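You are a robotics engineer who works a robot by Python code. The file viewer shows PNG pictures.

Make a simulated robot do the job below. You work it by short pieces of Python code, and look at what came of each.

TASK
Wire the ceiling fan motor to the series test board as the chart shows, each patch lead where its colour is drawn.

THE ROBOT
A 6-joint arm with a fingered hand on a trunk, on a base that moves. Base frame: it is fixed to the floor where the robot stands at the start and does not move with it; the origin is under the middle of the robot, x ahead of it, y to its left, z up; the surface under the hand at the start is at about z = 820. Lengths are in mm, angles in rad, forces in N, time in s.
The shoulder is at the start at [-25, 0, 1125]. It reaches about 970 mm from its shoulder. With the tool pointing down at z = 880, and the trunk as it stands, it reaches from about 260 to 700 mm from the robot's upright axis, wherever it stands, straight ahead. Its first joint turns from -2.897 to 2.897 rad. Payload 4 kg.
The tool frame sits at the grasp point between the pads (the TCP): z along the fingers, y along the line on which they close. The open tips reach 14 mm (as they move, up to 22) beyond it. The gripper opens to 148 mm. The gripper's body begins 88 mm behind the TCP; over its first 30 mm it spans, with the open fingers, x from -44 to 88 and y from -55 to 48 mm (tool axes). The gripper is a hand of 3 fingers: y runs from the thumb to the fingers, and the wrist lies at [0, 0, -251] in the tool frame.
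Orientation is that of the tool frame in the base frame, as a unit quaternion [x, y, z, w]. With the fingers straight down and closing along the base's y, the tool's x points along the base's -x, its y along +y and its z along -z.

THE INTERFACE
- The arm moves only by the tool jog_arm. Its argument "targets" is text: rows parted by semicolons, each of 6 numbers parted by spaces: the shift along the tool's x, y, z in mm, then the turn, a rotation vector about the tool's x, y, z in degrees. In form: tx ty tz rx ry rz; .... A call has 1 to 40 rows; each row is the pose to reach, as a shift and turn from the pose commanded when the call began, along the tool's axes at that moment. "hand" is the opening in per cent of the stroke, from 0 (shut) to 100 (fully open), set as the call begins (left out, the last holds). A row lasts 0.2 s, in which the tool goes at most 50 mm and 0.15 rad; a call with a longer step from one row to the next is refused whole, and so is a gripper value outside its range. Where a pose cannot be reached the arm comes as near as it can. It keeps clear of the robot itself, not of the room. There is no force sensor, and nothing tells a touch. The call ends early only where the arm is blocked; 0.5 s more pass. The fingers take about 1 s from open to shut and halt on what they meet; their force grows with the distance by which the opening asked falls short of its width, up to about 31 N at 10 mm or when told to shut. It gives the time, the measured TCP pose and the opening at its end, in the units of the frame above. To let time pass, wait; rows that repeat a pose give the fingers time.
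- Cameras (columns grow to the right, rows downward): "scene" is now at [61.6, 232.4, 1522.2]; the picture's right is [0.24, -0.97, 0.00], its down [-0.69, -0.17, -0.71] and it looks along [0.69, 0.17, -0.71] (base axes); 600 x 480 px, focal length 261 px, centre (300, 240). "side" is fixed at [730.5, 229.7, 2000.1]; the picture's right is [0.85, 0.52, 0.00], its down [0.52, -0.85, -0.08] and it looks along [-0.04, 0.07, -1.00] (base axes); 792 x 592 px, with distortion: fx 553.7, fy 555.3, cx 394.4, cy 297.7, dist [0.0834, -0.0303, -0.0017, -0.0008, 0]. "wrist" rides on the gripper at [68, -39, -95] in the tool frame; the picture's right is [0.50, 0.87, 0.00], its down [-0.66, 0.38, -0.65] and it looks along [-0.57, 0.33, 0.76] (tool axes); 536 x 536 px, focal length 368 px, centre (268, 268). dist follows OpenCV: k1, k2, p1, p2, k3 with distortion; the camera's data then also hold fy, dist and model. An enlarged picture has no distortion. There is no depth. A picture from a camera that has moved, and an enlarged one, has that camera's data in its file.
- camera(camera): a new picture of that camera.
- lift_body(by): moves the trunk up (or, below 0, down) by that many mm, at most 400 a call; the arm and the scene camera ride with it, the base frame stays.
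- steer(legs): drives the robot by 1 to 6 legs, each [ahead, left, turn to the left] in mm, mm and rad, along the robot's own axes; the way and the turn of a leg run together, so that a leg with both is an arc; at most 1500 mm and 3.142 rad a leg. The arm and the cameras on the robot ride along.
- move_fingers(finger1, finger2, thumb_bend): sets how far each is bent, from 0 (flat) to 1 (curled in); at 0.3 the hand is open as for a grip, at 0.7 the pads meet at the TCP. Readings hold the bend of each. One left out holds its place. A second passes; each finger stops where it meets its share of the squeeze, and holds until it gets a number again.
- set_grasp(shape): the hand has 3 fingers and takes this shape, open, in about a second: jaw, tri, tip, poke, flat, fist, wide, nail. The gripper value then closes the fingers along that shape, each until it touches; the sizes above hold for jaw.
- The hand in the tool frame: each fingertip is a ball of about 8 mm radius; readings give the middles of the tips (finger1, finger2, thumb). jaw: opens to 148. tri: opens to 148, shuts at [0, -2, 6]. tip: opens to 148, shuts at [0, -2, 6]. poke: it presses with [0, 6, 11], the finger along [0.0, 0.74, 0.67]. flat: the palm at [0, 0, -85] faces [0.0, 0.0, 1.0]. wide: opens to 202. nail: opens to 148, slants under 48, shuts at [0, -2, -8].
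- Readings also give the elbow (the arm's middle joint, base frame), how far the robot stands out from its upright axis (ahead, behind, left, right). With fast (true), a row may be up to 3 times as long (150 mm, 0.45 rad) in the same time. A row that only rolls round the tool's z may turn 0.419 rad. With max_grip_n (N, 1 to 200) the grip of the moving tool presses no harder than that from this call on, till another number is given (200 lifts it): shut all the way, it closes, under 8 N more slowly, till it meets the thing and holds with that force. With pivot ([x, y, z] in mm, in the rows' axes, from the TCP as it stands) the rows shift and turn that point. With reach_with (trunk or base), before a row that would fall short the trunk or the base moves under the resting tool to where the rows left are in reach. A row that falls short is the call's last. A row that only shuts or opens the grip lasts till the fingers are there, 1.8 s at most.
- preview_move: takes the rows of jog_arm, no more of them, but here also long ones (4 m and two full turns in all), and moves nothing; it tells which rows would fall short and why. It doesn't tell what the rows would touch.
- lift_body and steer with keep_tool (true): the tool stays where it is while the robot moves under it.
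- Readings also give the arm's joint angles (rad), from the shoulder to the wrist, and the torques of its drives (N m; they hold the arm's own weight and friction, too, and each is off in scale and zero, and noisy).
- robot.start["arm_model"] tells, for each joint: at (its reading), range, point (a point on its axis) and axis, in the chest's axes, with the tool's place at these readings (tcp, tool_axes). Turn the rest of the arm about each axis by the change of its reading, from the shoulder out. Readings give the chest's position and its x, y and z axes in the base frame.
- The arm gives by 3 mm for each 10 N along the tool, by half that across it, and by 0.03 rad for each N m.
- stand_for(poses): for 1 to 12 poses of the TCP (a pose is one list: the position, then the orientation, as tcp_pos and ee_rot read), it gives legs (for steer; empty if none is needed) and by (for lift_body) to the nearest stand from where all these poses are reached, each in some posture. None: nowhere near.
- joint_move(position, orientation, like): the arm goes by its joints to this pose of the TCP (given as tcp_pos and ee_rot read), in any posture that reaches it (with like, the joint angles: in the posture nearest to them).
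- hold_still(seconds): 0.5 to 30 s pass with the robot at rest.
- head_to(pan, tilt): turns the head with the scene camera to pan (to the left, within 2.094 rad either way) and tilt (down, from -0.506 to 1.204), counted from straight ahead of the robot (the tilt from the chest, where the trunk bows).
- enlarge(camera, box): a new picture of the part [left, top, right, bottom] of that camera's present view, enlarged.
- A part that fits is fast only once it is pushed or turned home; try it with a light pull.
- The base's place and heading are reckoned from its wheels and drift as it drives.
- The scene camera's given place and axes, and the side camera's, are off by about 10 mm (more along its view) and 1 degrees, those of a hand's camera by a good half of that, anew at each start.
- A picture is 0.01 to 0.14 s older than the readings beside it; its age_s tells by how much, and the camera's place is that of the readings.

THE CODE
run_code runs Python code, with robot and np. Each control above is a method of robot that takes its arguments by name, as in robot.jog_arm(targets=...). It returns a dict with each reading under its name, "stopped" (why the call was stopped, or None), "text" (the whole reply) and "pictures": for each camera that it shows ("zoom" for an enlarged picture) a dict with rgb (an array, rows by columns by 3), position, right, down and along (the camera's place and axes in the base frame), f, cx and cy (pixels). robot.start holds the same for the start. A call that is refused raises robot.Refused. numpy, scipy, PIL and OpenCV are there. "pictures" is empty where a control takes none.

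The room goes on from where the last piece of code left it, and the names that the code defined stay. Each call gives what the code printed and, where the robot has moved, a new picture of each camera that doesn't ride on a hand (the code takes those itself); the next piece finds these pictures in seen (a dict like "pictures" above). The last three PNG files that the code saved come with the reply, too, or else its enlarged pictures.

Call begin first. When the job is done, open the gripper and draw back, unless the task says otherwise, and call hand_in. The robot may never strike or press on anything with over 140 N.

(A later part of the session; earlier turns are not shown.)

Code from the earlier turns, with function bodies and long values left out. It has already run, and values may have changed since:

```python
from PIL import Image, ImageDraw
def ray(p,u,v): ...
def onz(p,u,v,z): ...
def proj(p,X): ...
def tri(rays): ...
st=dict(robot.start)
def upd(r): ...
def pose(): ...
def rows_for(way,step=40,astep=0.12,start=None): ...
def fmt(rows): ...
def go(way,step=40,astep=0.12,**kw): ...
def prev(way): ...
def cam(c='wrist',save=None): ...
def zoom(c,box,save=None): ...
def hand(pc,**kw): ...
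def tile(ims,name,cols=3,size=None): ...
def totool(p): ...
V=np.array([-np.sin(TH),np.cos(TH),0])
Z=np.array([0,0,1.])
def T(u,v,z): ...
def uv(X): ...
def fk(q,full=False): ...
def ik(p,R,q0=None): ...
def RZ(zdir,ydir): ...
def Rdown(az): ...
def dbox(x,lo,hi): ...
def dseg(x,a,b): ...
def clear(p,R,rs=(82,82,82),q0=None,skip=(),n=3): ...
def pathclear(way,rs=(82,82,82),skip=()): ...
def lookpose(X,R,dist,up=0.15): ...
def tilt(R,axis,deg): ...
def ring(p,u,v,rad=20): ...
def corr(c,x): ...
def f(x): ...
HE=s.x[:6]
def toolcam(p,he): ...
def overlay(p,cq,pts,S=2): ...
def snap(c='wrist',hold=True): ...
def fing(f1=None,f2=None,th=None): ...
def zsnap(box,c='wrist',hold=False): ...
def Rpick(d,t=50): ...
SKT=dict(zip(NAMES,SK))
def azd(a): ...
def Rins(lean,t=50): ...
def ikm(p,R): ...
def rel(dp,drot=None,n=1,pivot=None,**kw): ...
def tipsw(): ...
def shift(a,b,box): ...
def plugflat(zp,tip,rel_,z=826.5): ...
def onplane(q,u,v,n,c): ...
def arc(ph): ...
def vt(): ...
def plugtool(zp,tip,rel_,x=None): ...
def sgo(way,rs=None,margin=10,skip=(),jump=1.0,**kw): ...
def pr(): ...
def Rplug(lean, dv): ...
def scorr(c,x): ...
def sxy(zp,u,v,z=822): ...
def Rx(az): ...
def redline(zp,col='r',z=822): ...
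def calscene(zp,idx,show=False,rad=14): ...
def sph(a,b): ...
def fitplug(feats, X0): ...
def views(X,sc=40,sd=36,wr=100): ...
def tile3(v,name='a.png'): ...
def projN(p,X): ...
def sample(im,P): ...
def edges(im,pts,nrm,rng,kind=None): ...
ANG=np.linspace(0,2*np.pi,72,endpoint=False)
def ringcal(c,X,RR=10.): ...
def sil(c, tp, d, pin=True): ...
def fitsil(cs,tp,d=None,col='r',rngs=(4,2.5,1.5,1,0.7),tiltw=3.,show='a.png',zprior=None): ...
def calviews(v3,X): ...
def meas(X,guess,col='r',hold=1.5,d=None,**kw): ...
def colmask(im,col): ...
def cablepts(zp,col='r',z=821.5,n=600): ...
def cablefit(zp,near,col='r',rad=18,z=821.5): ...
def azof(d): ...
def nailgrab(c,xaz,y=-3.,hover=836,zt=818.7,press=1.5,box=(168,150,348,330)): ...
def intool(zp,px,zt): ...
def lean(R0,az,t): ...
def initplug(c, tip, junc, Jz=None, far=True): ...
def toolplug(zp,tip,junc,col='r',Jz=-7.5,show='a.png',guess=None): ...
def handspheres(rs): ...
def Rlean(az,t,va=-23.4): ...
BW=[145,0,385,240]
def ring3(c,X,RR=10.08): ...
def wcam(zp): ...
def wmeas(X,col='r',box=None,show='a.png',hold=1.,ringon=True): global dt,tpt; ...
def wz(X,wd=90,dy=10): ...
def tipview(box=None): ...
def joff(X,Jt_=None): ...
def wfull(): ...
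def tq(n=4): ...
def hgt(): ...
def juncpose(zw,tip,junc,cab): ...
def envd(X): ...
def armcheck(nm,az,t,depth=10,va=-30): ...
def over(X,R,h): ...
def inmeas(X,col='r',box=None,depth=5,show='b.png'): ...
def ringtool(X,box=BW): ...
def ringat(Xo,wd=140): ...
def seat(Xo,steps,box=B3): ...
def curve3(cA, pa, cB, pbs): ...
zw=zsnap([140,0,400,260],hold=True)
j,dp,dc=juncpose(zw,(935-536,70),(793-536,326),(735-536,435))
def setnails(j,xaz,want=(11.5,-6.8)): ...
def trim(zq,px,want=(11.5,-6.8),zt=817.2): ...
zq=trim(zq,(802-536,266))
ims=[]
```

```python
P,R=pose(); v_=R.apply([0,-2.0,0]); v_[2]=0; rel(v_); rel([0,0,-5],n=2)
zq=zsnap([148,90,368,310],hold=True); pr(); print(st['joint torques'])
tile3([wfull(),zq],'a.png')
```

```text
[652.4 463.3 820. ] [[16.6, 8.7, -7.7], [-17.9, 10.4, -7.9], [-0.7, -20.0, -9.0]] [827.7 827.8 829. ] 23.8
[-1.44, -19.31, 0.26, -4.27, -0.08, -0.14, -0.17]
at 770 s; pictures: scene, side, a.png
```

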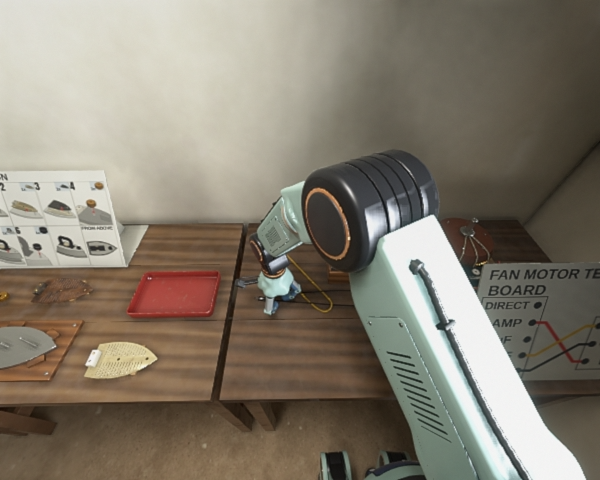

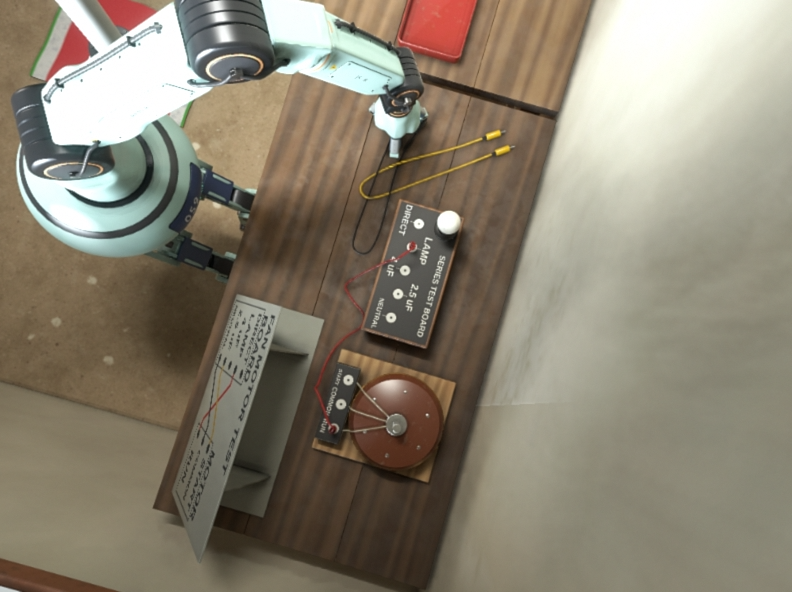

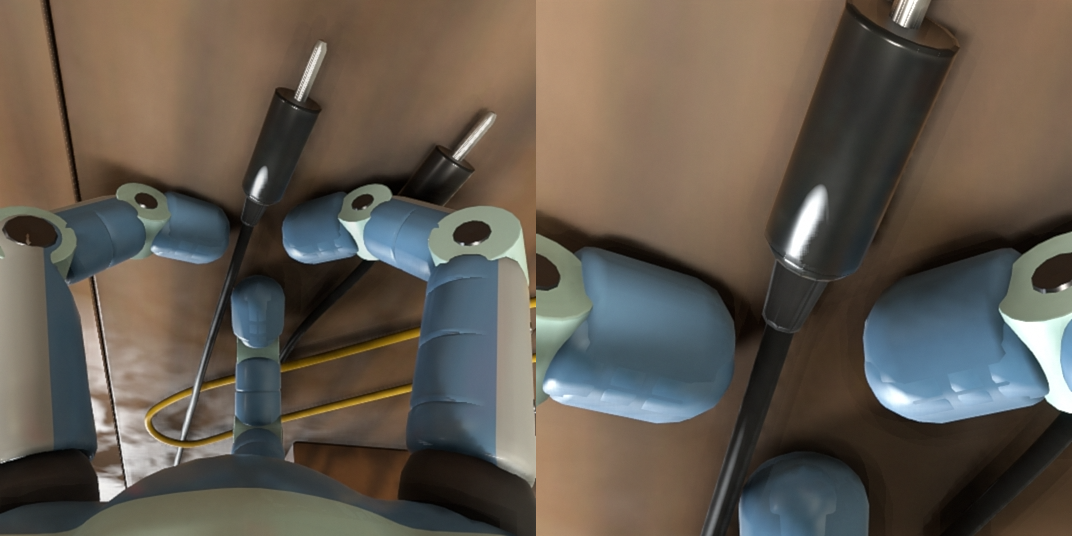

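```python
rel([0,0,-0.8])
hand(0,max_grip_n=5); ims=[zsnap([148,90,368,310],hold=True)]
rel([0,0,32],n=4); ims.append(zsnap(BW,hold=True))
rel(np.array([0,0,48])-15*V,n=6); ims.append(wfull()); pr()
tile3(ims,'a.png')
```

```text
nail 0 w 9.9 [0.72, 0.73, 0.61] [[11.4, 5.9, -7.6], [-11.0, 5.8, -8.0], [0.4, -12.2, -7.8]]
[652.3 447.3 897.6] [[7.9, 4.7, -7.9], [-8.0, 5.2, -8.1], [0.6, -7.8, -8.4]] [905.5 905.7 906. ] 1.3
at 777 s; pictures: scene, side, a.png
```

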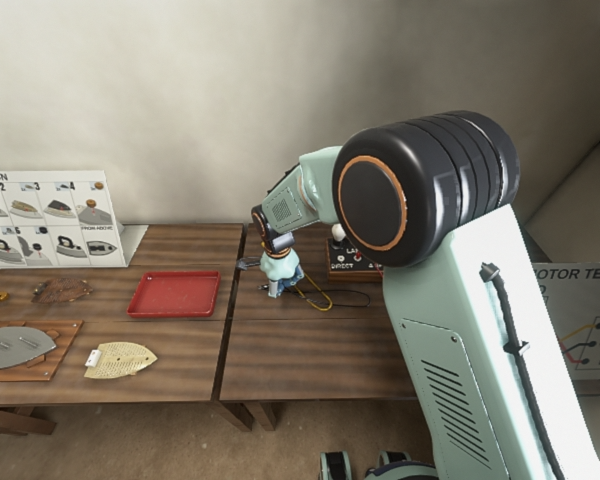

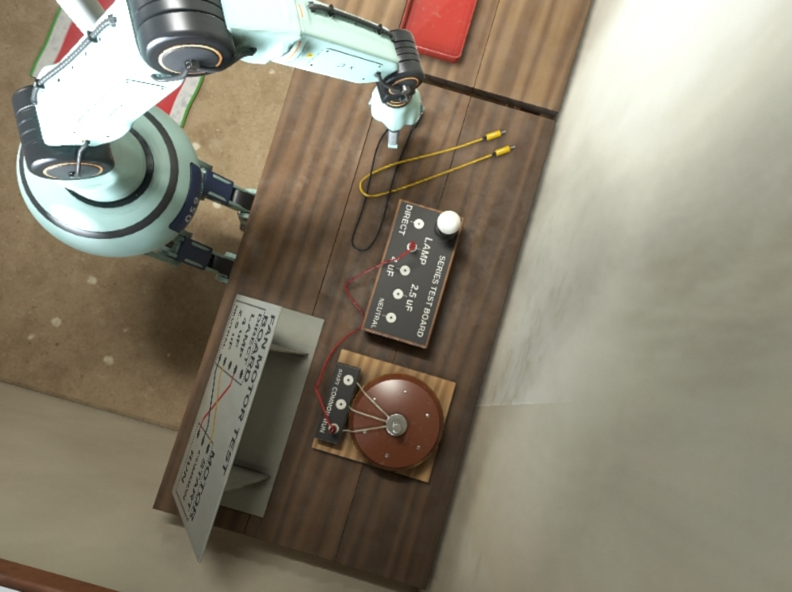

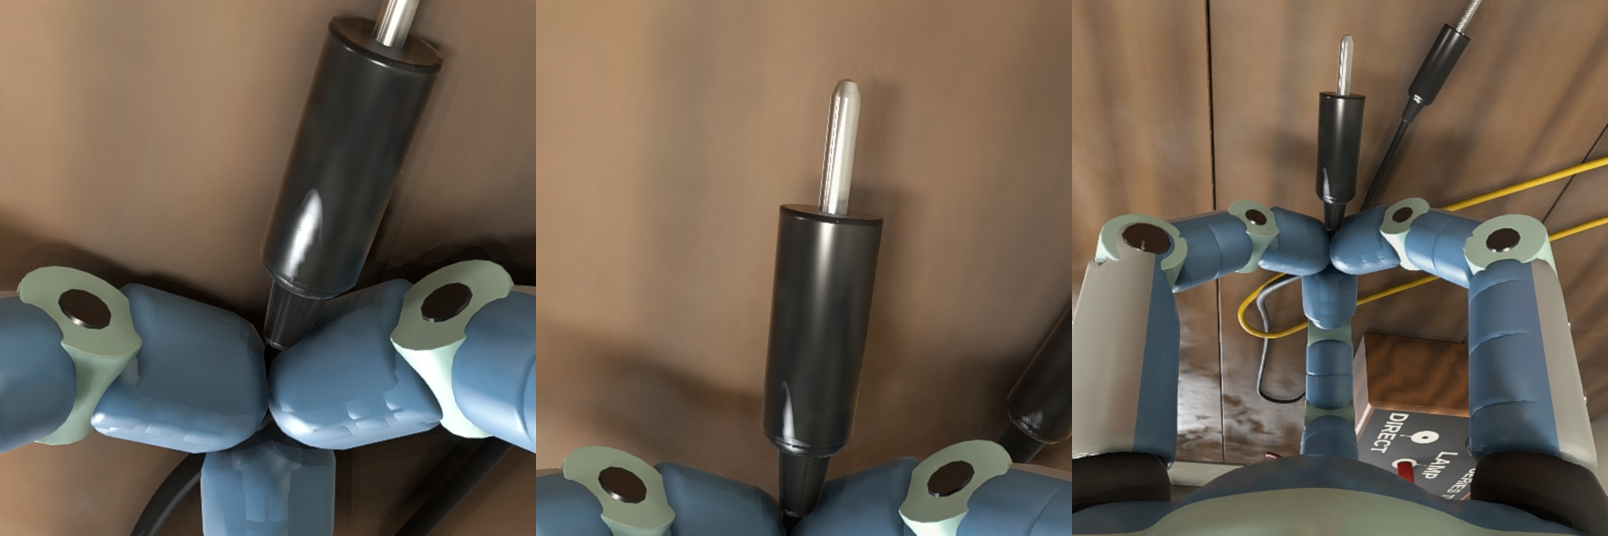

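```python
zw=zsnap(BW,hold=True)
tpt,dt=toolplug(zw,(287,82),(262,516),col='k',Jz=-3,show='b.png')
Jt=tpt-54*dt
P,R=pose()
sgo([(T(640,400,970),R)],step=12,margin=5); s1=zsnap([300,90,530,262],'side')
sgo([(T(630,320,1030),Rlean(105,20,-25))],step=12,astep=0.05,margin=5); s2=zsnap([300,90,530,262],'side')
tile3([s1,s2],'a.png'); tile3([wfull()],'c.png')
```

```text
tilt u,v [-6.4  5.5] n [46] med 0.04
tool: tip [ 60.3 -29.5   1.6] junction [12.1 -5.2  0.8] droop 0.8 az -26.7
check ((106.4, 'kn', 'board'), np.float64(0.0), np.float64(0.1), [-0.45, 0.41, 0.0, 1.79, -0.08, 0.82, 0.83])
at [514.6 552.9 968.3] err [-1.1  1.8 -1.7] ang 0.002 w 1.1 q [-0.456, 0.412, 0.0, 1.796, -0.077, 0.817, 0.831]
check ((140.1, 'dj', 'board'), np.float64(0.0), np.float64(0.21), [-0.49, 0.28, 0.0, 1.86, -0.48, 1.02, 0.94])
at [ 527.3  471.2 1031.4] err [ 0.7 -0.   1.4] ang 0.006 w 1.0 q [-0.496, 0.283, 0.0, 1.855, -0.48, 1.028, 0.948]
at 784 s; pictures: scene, side, b.png, a.png, c.png
```

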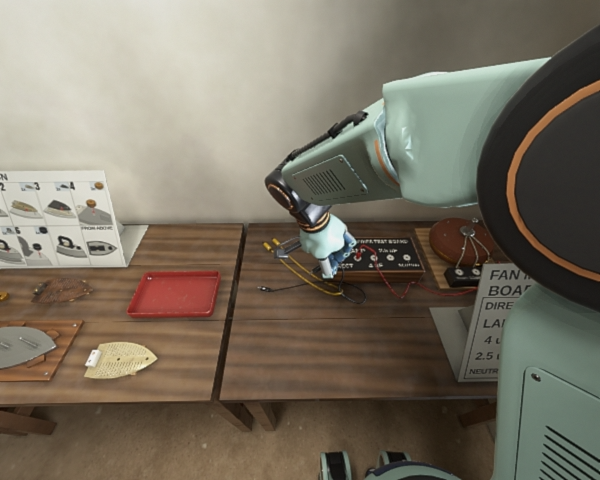

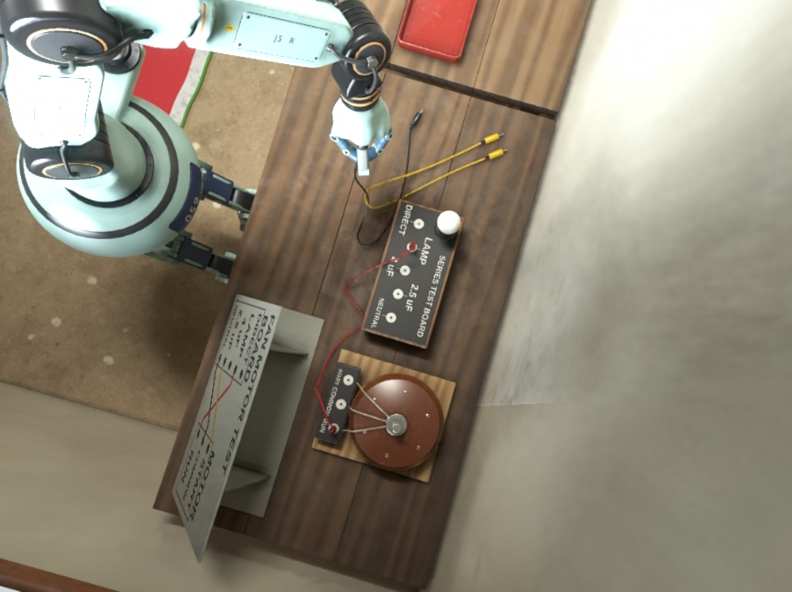

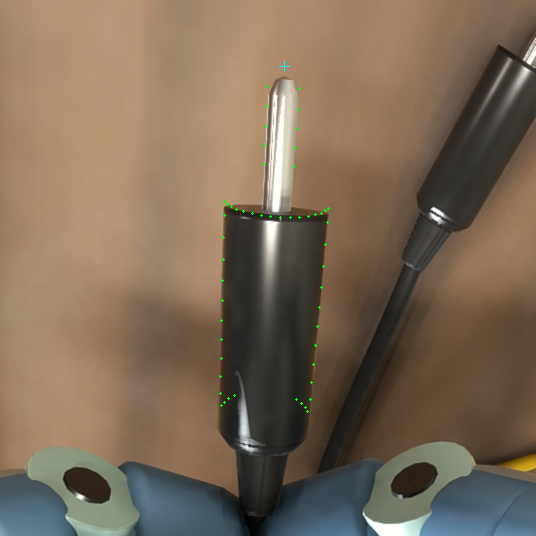

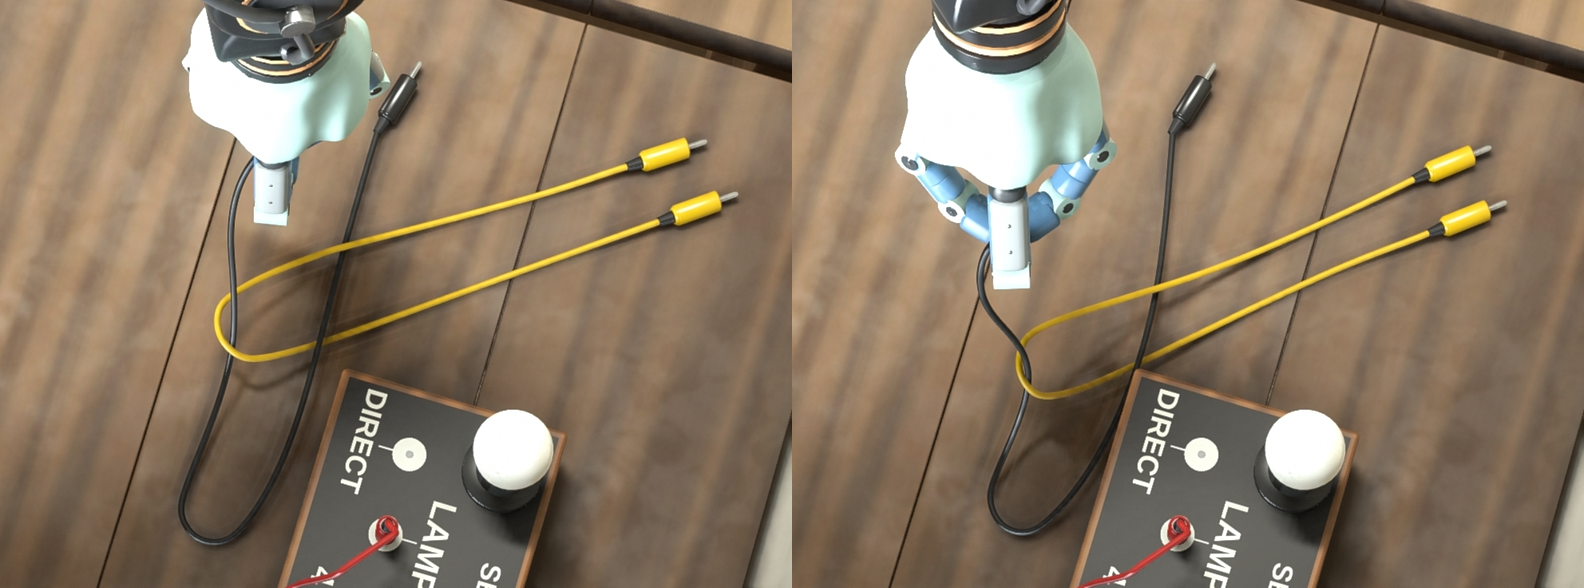

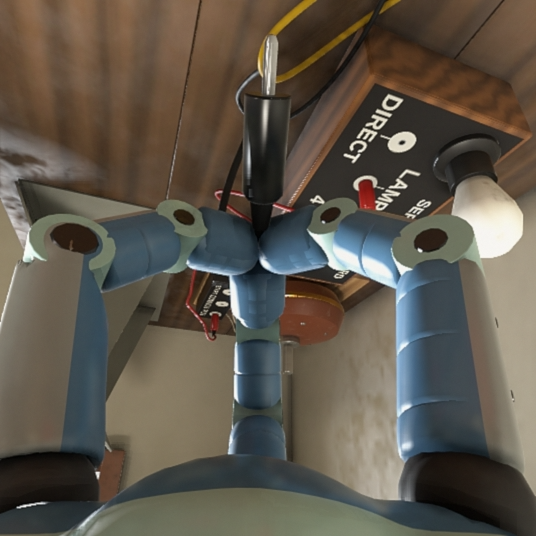

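```python
sgo([(T(650,220,1030),Rlean(115,40,-27))],step=12,astep=0.05,margin=5); s1=zsnap([300,90,530,330],'side')
X=SKT['NEUTRAL']; RL=Rlean(127,64,-27); Jt=np.array([10.,-5,-3])
sgo([(T(720,100,1010),RL)],step=12,astep=0.05,margin=5); s2=zsnap([300,90,530,330],'side')
tile3([s1,s2],'a.png'); zw=zsnap(BW,hold=True); tile3([wfull(),zw],'c.png')
```

```text
check ((124.7, 'dj', 'plugLAMP'), np.float64(0.0), np.float64(0.25), [-0.44, 0.27, 0.0, 2.03, -0.96, 0.99, 1.13])
at [ 571.4  380.2 1028.3] err [-0.2  0.5 -1.7] ang 0.006 w 0.7 q [-0.436, 0.265, 0.0, 2.04, -0.962, 0.979, 1.133]
check ((84.7, 'kn', 'plugLAMP'), np.float64(0.0), np.float64(0.28), [-0.23, 0.44, 0.0, 2.16, -1.77, 1.01, 1.58])
at [ 670.8  280.4 1010.7] err [ 0.7 -1.3  0.7] ang 0.002 w 0.5 q [-0.227, 0.436, 0.0, 2.157, -1.772, 1.014, 1.576]
at 790 s; pictures: scene, side, a.png, c.png
```

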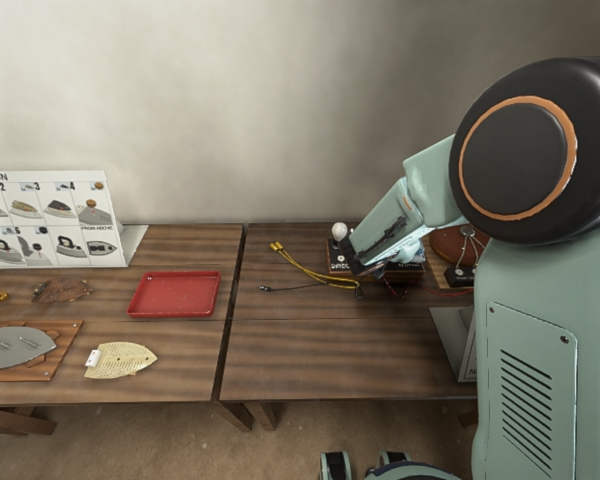

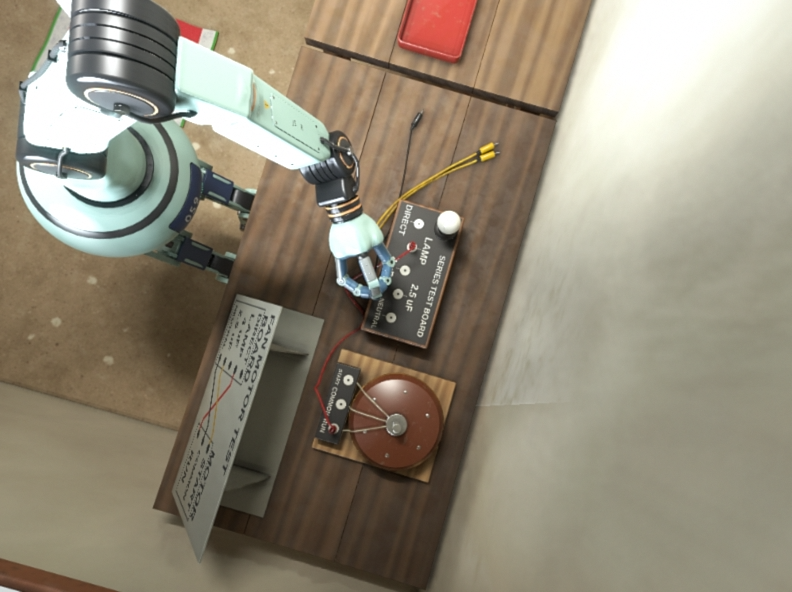

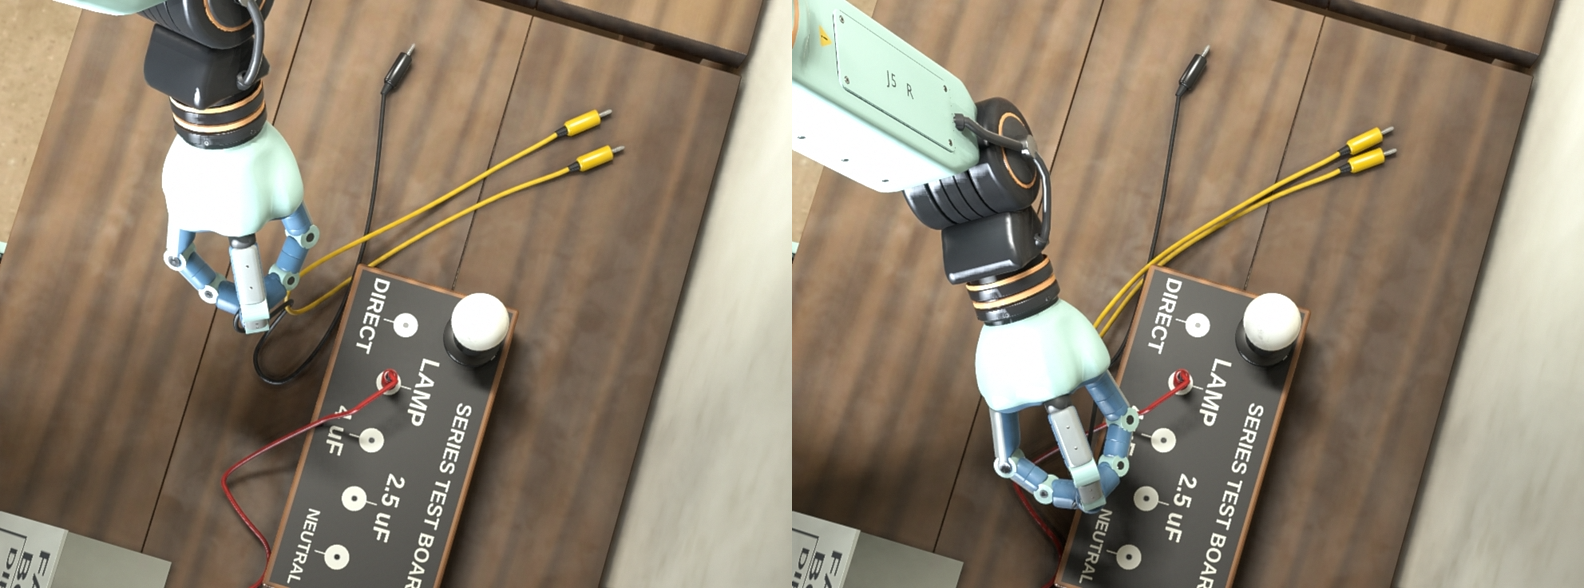

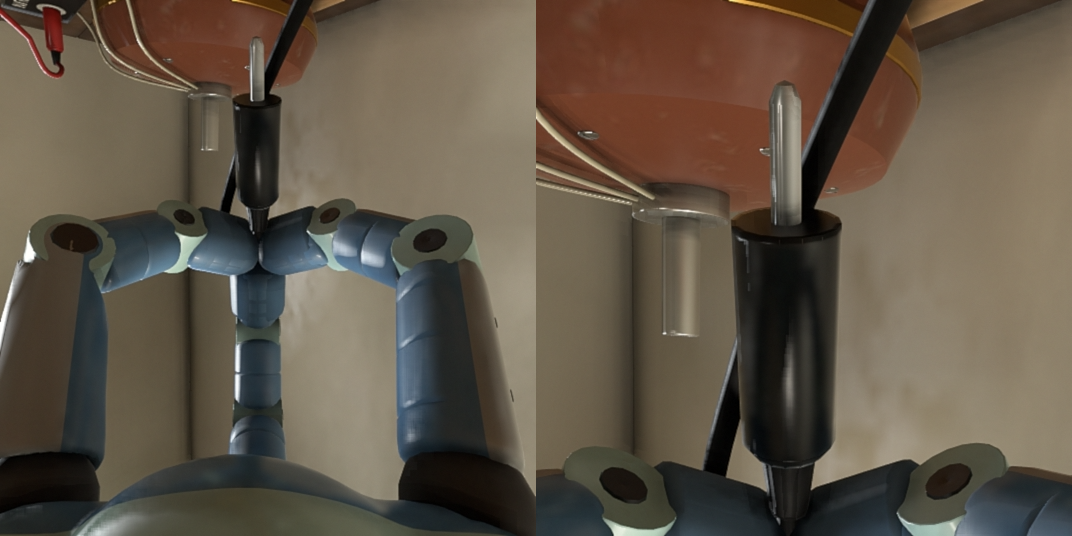

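```python
zc=zsnap([330,225,450,321],'scene'); zs=zsnap([320,190,440,330],'side')
tile3([zc,zs],'a.png')
```

```text
at 790 s; pictures: a.png
```

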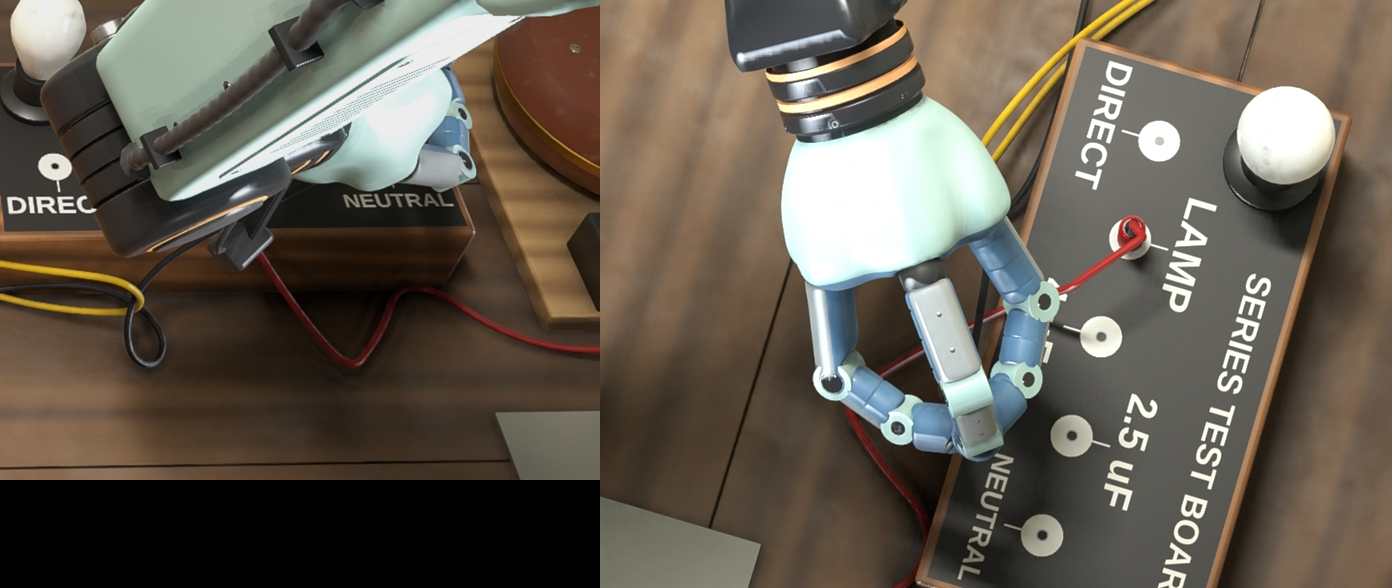

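```python
R2=Rlean(100,55,-27)
sgo([(T(740,30,1020),Rlean(110,58,-27)),(T(735,-50,1020),R2)],step=10,astep=0.04,margin=5); s1=zsnap([300,90,530,400],'side'); w1=wfull()
RL=Rlean(115,60,-27)
sgo([(T(750,50,1010),RL)],step=10,astep=0.04,margin=5); s2=zsnap([300,90,530,400],'side')
tile3([s1,s2],'a.png'); tile3([w1,wfull(),zsnap([300,225,480,321],'scene')],'c.png')
```

```text
check ((84.9, 'body', 'chart'), np.float64(0.0), np.float64(0.36), [0.07, 0.52, 0.0, 1.77, -1.29, 0.96, 1.16])
at [ 721.9  140.6 1018.4] err [-1.3 -0.  -1.6] ang 0.007 w 0.5 q [0.07, 0.524, 0.0, 1.773, -1.293, 0.965, 1.162]
check ((79.3, 'cam', 'plugLAMP'), np.float64(0.0), np.float64(0.12), [-0.13, 0.51, 0.0, 1.92, -1.52, 0.98, 1.36])
at [ 713.8  241.6 1012.1] err [1.9 0.5 2.1] ang 0.007 w 0.7 q [-0.126, 0.503, 0.0, 1.918, -1.517, 0.984, 1.354]
at 797 s; pictures: scene, side, a.png, c.png
```

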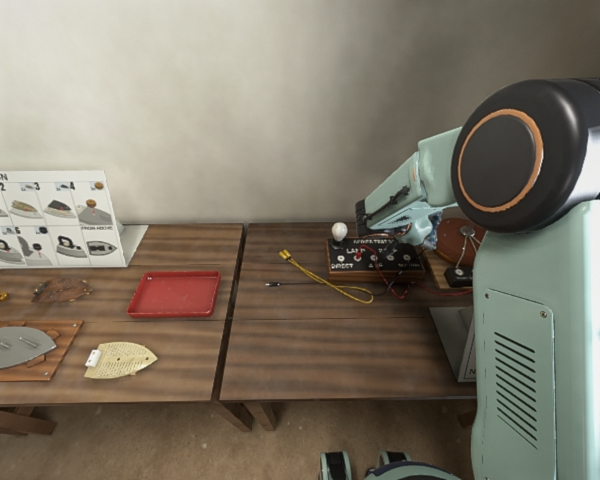

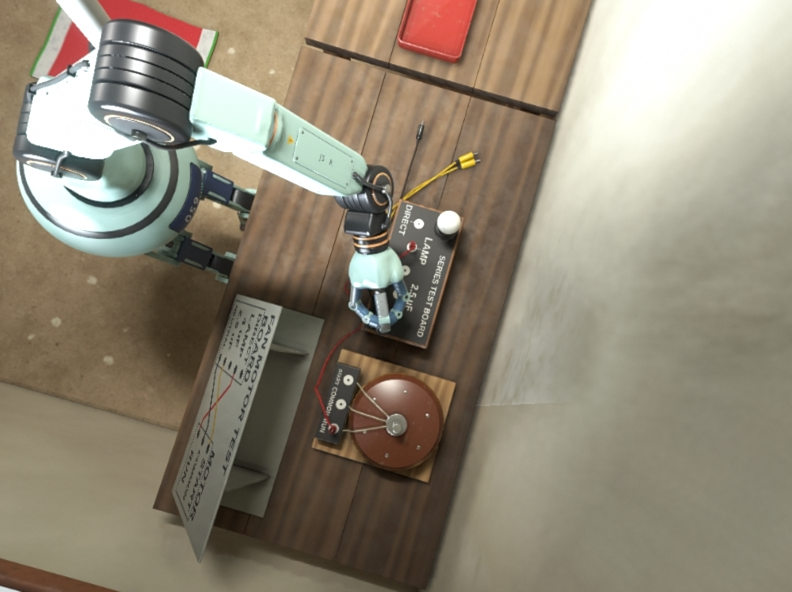

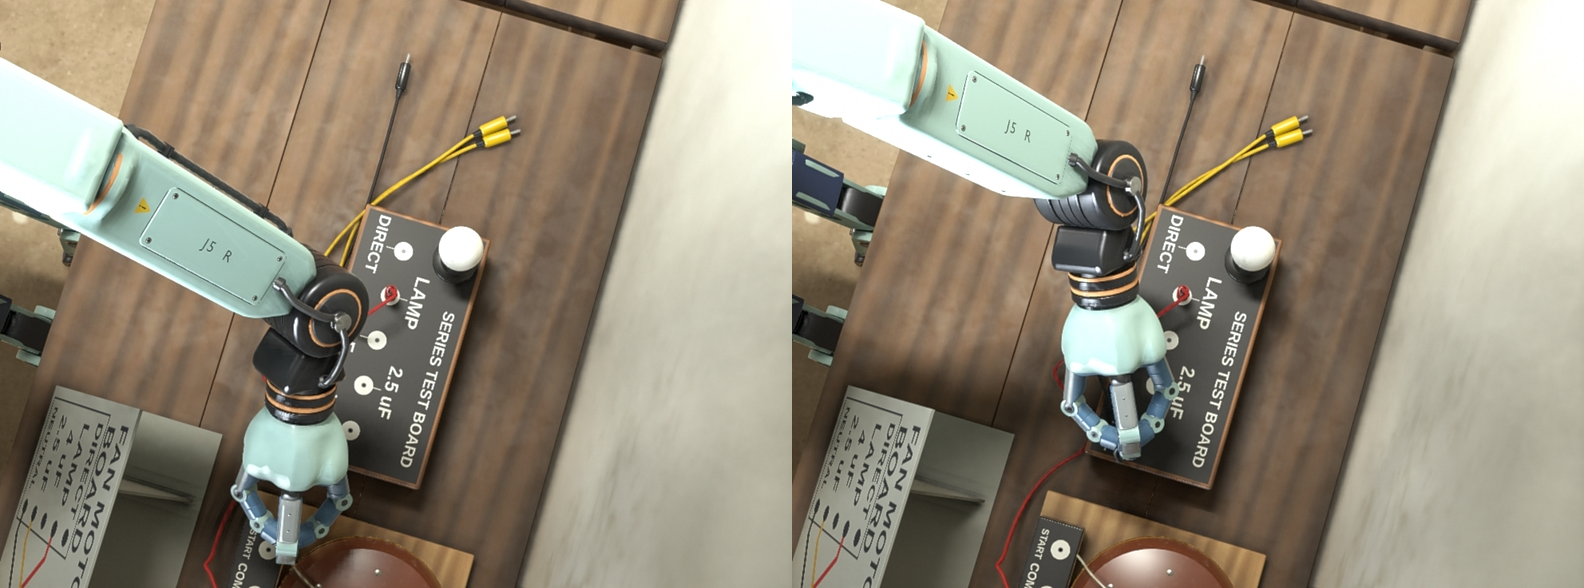

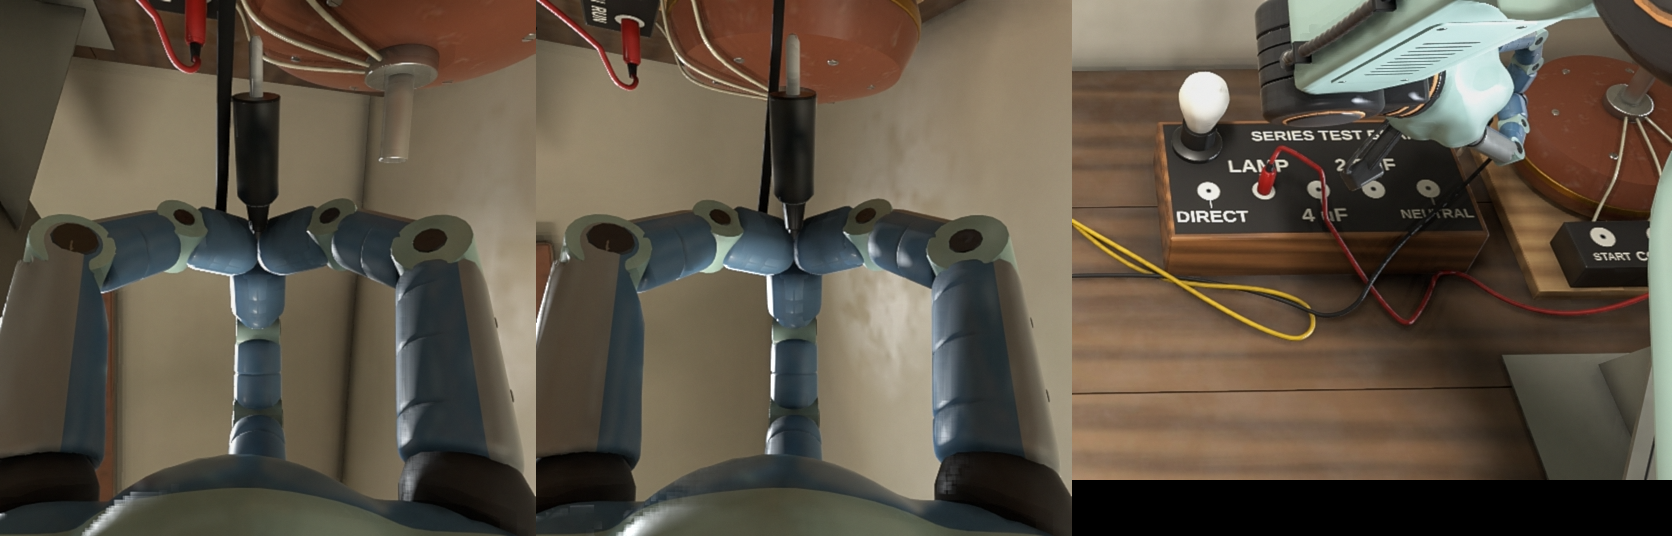

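```python
zw=zsnap(BW,hold=True); z2=zsnap([215,20,305,110]); z3=zsnap([215,160,305,250])
tile3([zw,z2,z3],'a.png')
```

```text
at 798 s; pictures: scene, side, a.png
```

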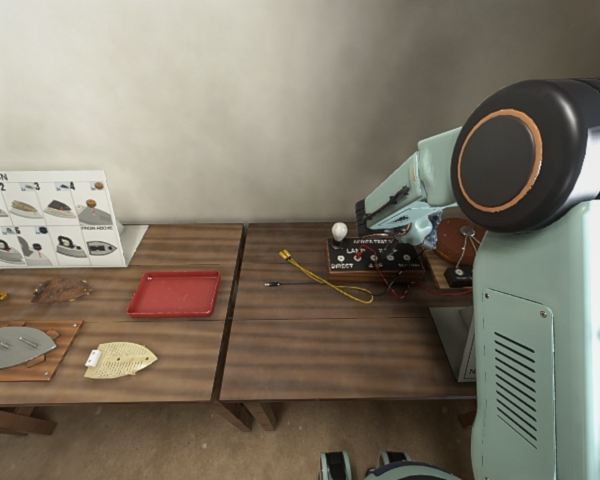

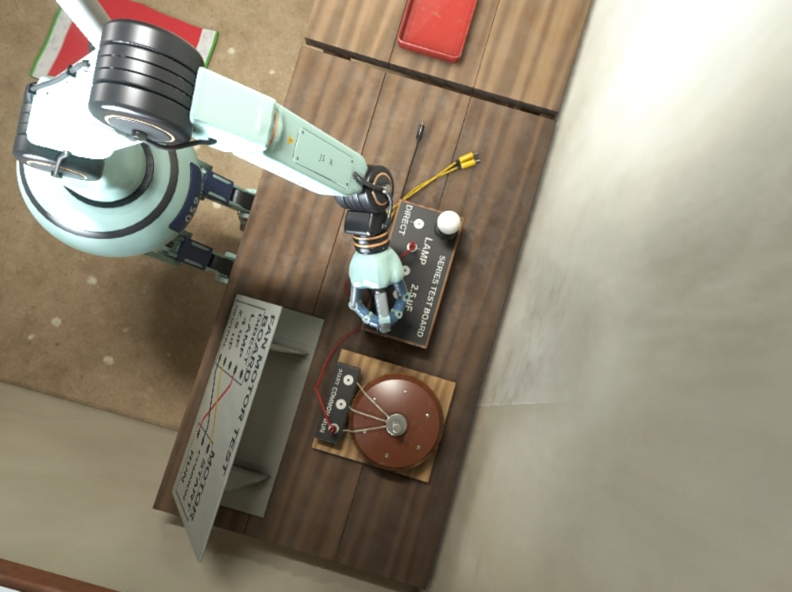

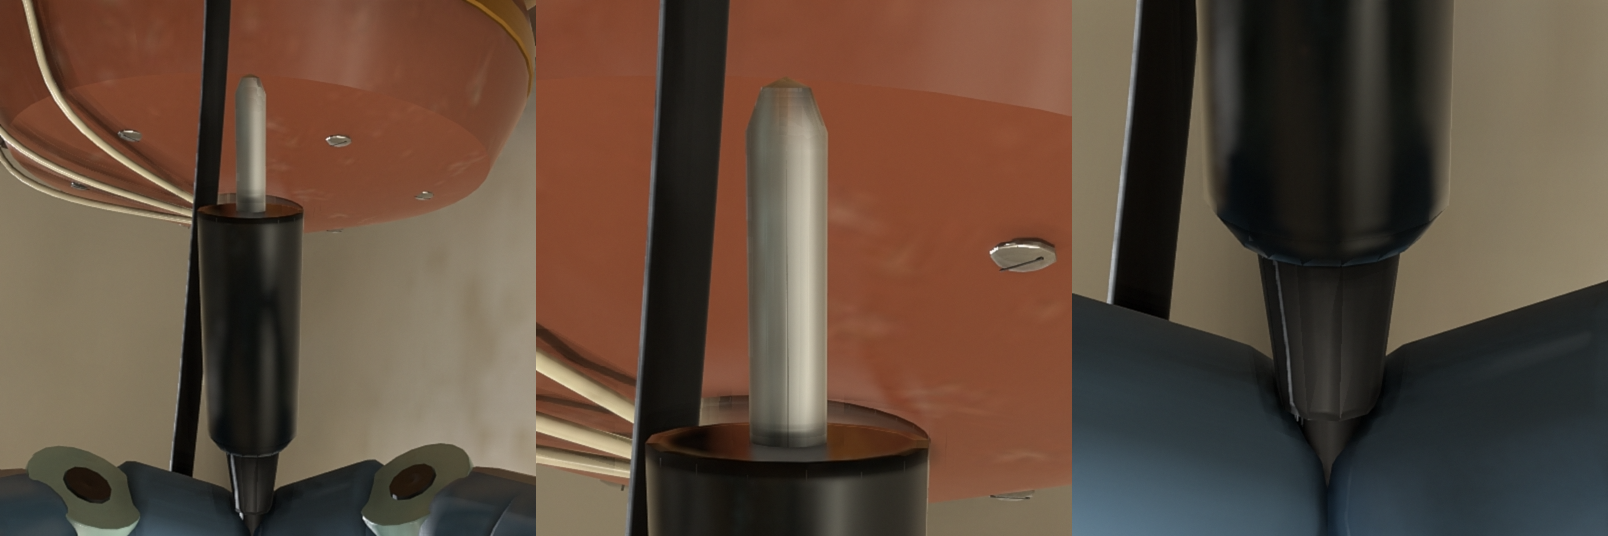

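```python
c2=toolcam(z2,HE); c3=toolcam(z3,HE)
o,rt=ray(c2,252,77); _,rf=ray(c2,252,441); _,rj=ray(c3,257,407)
wl=ray(c2,109,443)[1]; wr=ray(c2,393,441)[1]; wang=np.arccos(wl@wr)
nrm=np.cross(rt,rj); nrm/=np.linalg.norm(nrm); e=np.cross(nrm,rf); e*=np.sign(e@(rt-rj))
for ang in (6,8,10):
    d=e*np.cos(np.radians(ang))-rf*np.sin(np.radians(ang))
    def hit(r,F):
        s=np.linalg.lstsq(np.c_[r,-d],F-o,rcond=None)[0]; return s[1]
    F=o+rf*100; k=54.5/(hit(rt,F)-hit(rj,F)); F=o+rf*100*k
    print(ang,'tip',F+d*hit(rt,F),'junc',F+d*hit(rj,F),'pin',round(hit(rt,F),2),'diam',round(2*100*k*np.sin(wang/2),2),'droop',round(np.degrees(np.arcsin(d[2])),1))
```

```text
6 tip [ 57.6 -32.4   3.5] junc [10.9 -5.9 -6.2] pin 14.11 diam 13.04 droop 10.2
8 tip [ 57.8 -32.5   1.6] junc [10.9 -5.9 -6.2] pin 13.93 diam 12.87 droop 8.2
10 tip [ 58.1 -32.6  -0.4] junc [11.  -6.  -6.3] pin 13.75 diam 12.69 droop 6.2
at 798 s; pictures: none, as the robot has not moved
```

```python
tpt=np.array([57.8,-32.5,1.6]); Jt=np.array([10.9,-5.9,-6.2]); dt=(tpt-Jt)/np.linalg.norm(tpt-Jt)
LA=122; RL=Rlean(LA,62,-29.5); armcheck('NEUTRAL',LA,62,va=-29.5)
def tipover(X,R,h): return X+Z*h-R.apply(tpt)
sgo([(tipover(X,RL,60),RL),(tipover(X,RL,30),RL)],step=10,astep=0.04,margin=5); a=wfull()
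sgo([(tipover(X,RL,10),RL)],step=6,margin=5)
zw=zsnap(BW,hold=True); tile3([a,wfull(),zw],'a.png')
```

```text
NEUTRAL 122 62 [-0.13, 0.68, 0.0, 1.94, -1.77, 0.97, 1.64] [(8.9, 'cam', 'board'), (35.5, 'kn', 'board'), (35.8, 'kn', 'board'), (36.5, 'mid', 'board'), (36.6, 'mid', 'board')]
check ((43.0, 'cam', 'board'), np.float64(0.0), np.float64(0.18), [-0.1, 0.6, 0.0, 1.92, -1.74, 0.94, 1.54])
at [735.4 244.6 970.1] err [-0.8 -0.6 -0.1] ang 0.01 w 0.7 q [-0.101, 0.602, 0.0, 1.925, -1.731, 0.935, 1.527]
check ((23.0, 'cam', 'board'), np.float64(0.0), np.float64(0.06), [-0.1, 0.65, 0.0, 1.92, -1.77, 0.95, 1.59])
at [735.8 244.8 950.3] err [-0.4 -0.4  0.1] ang 0.004 w 0.7 q [-0.099, 0.648, 0.0, 1.92, -1.766, 0.946, 1.587]
at 801 s; pictures: scene, side, a.png
```

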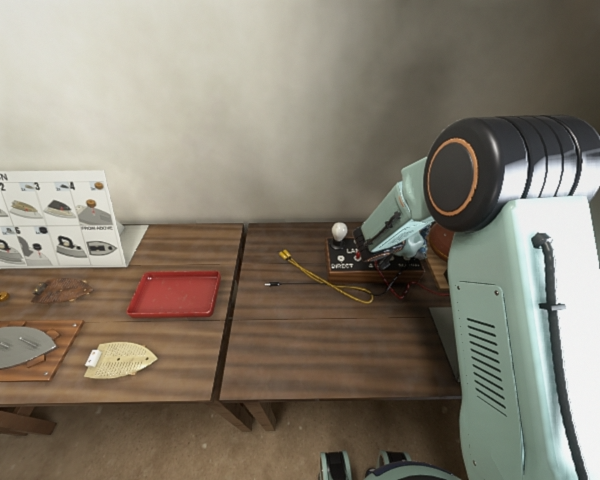

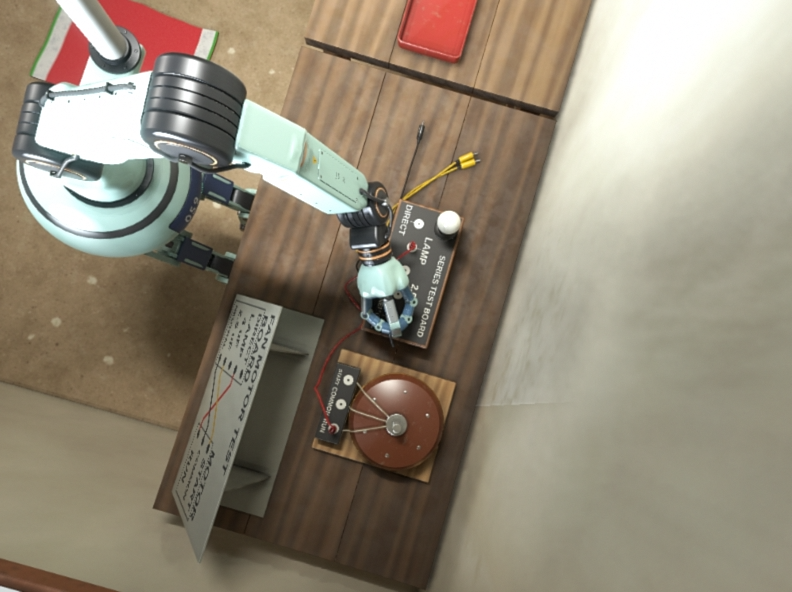

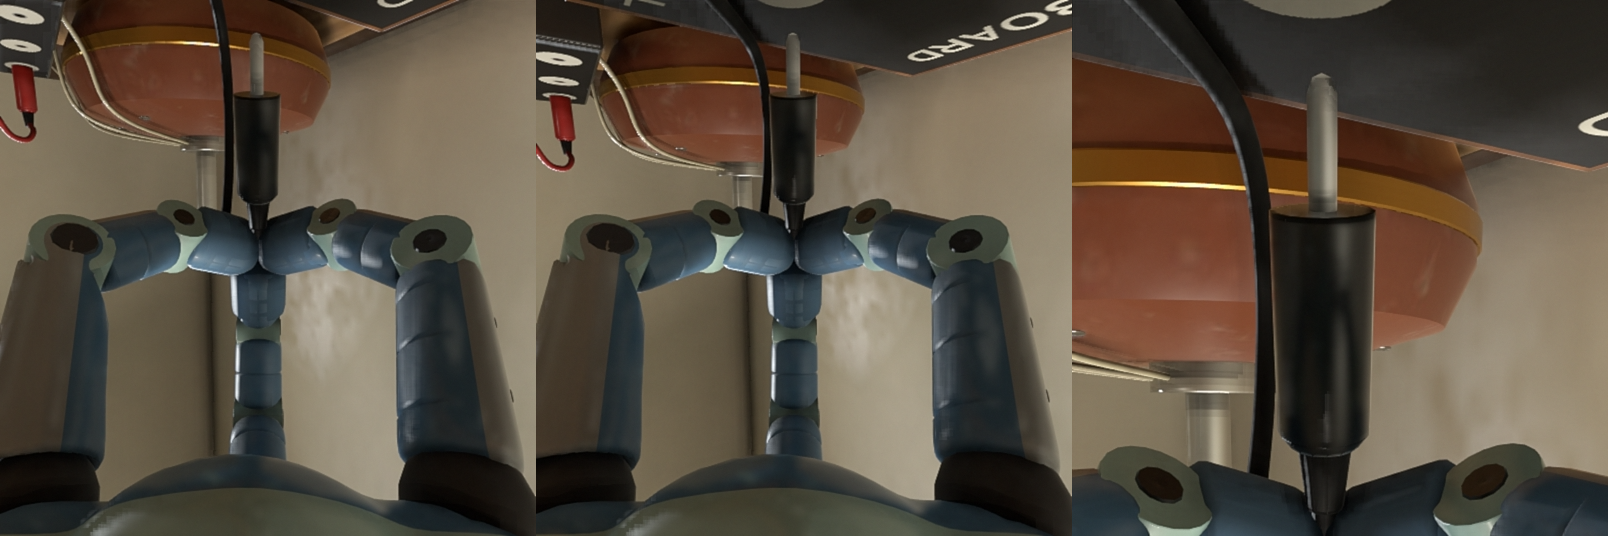

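```python
def ringoff(X,box=(195,0,325,130),show='a.png'):
    zw=zsnap(box,hold=True); c=wcam(zw); P,R=pose(); Xr=ring3(c,X); tp=P+R.apply(tpt); e=tp-Xr
    print('tip-ring',uv(e).round(2).tolist(),'toward cam',round(e@azd(LA),2),'right',round(e@azd(LA-90),2))
    im=Image.fromarray(zw['rgb']); dr=ImageDraw.Draw(im)
    for u,v in np.r_[projN(c,Xr+10.08*np.c_[np.cos(ANG),np.sin(ANG),0*ANG][::2]),projN(c,[tp,Xr])]: dr.ellipse([u-1,v-1,u+1,v+1],fill=(0,255,0))
    return e,dict(rgb=np.array(im))
rel([0,0,-6],n=2); e,a=ringoff(X); tile3([a],'a.png')
```

```text
ring off [-1.7 -0.8 -0. ] n 66 med 0.036
tip-ring [1.81, 0.33, 2.8] toward cam -0.67 right 1.71
at 802 s; pictures: scene, side, a.png
```

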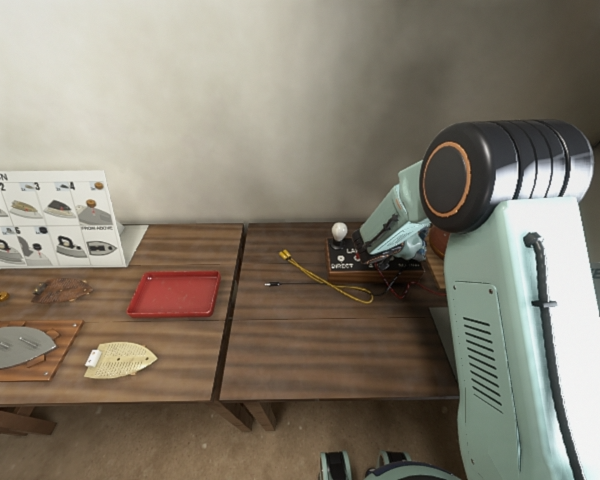

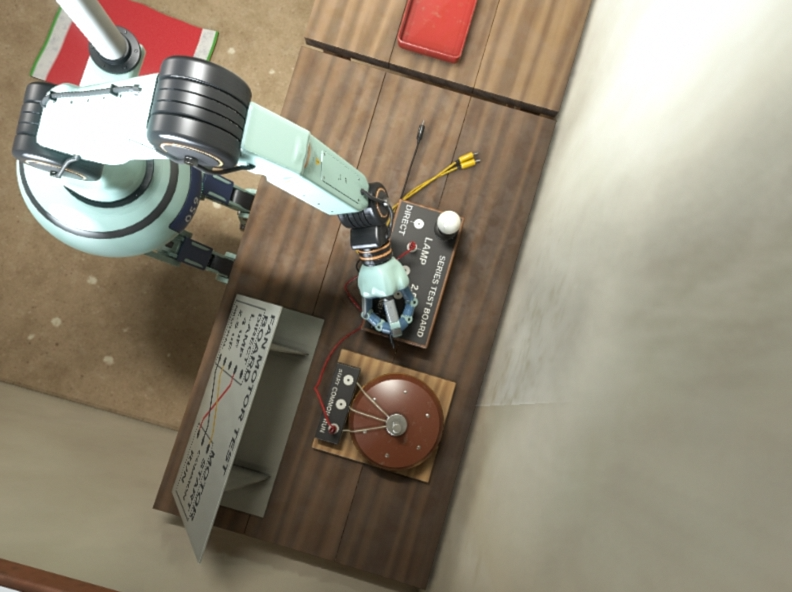

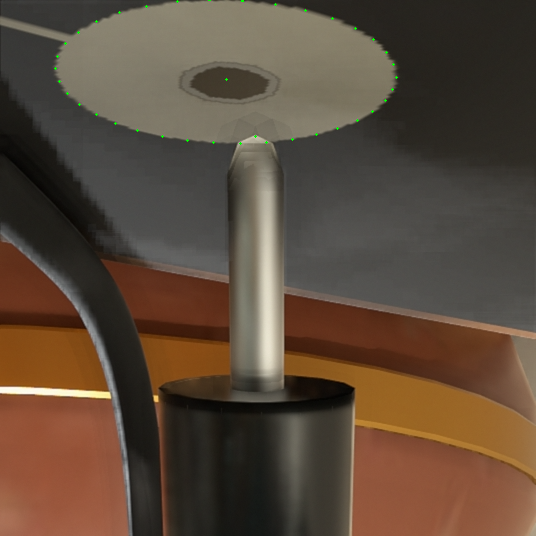

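```python
BT=[212,0,302,90]; ims=[]
rel(-1.55*azd(LA-90)+0.3*azd(LA)+[0,0,-1]); ims.append(tipview())
rel([0,0,-1.3]); ims.append(tipview())
rel([0,0,-1.0]); ims.append(tipview())
tile3(ims,'a.png')
```

```text
at 805 s; pictures: scene, side, a.png
```

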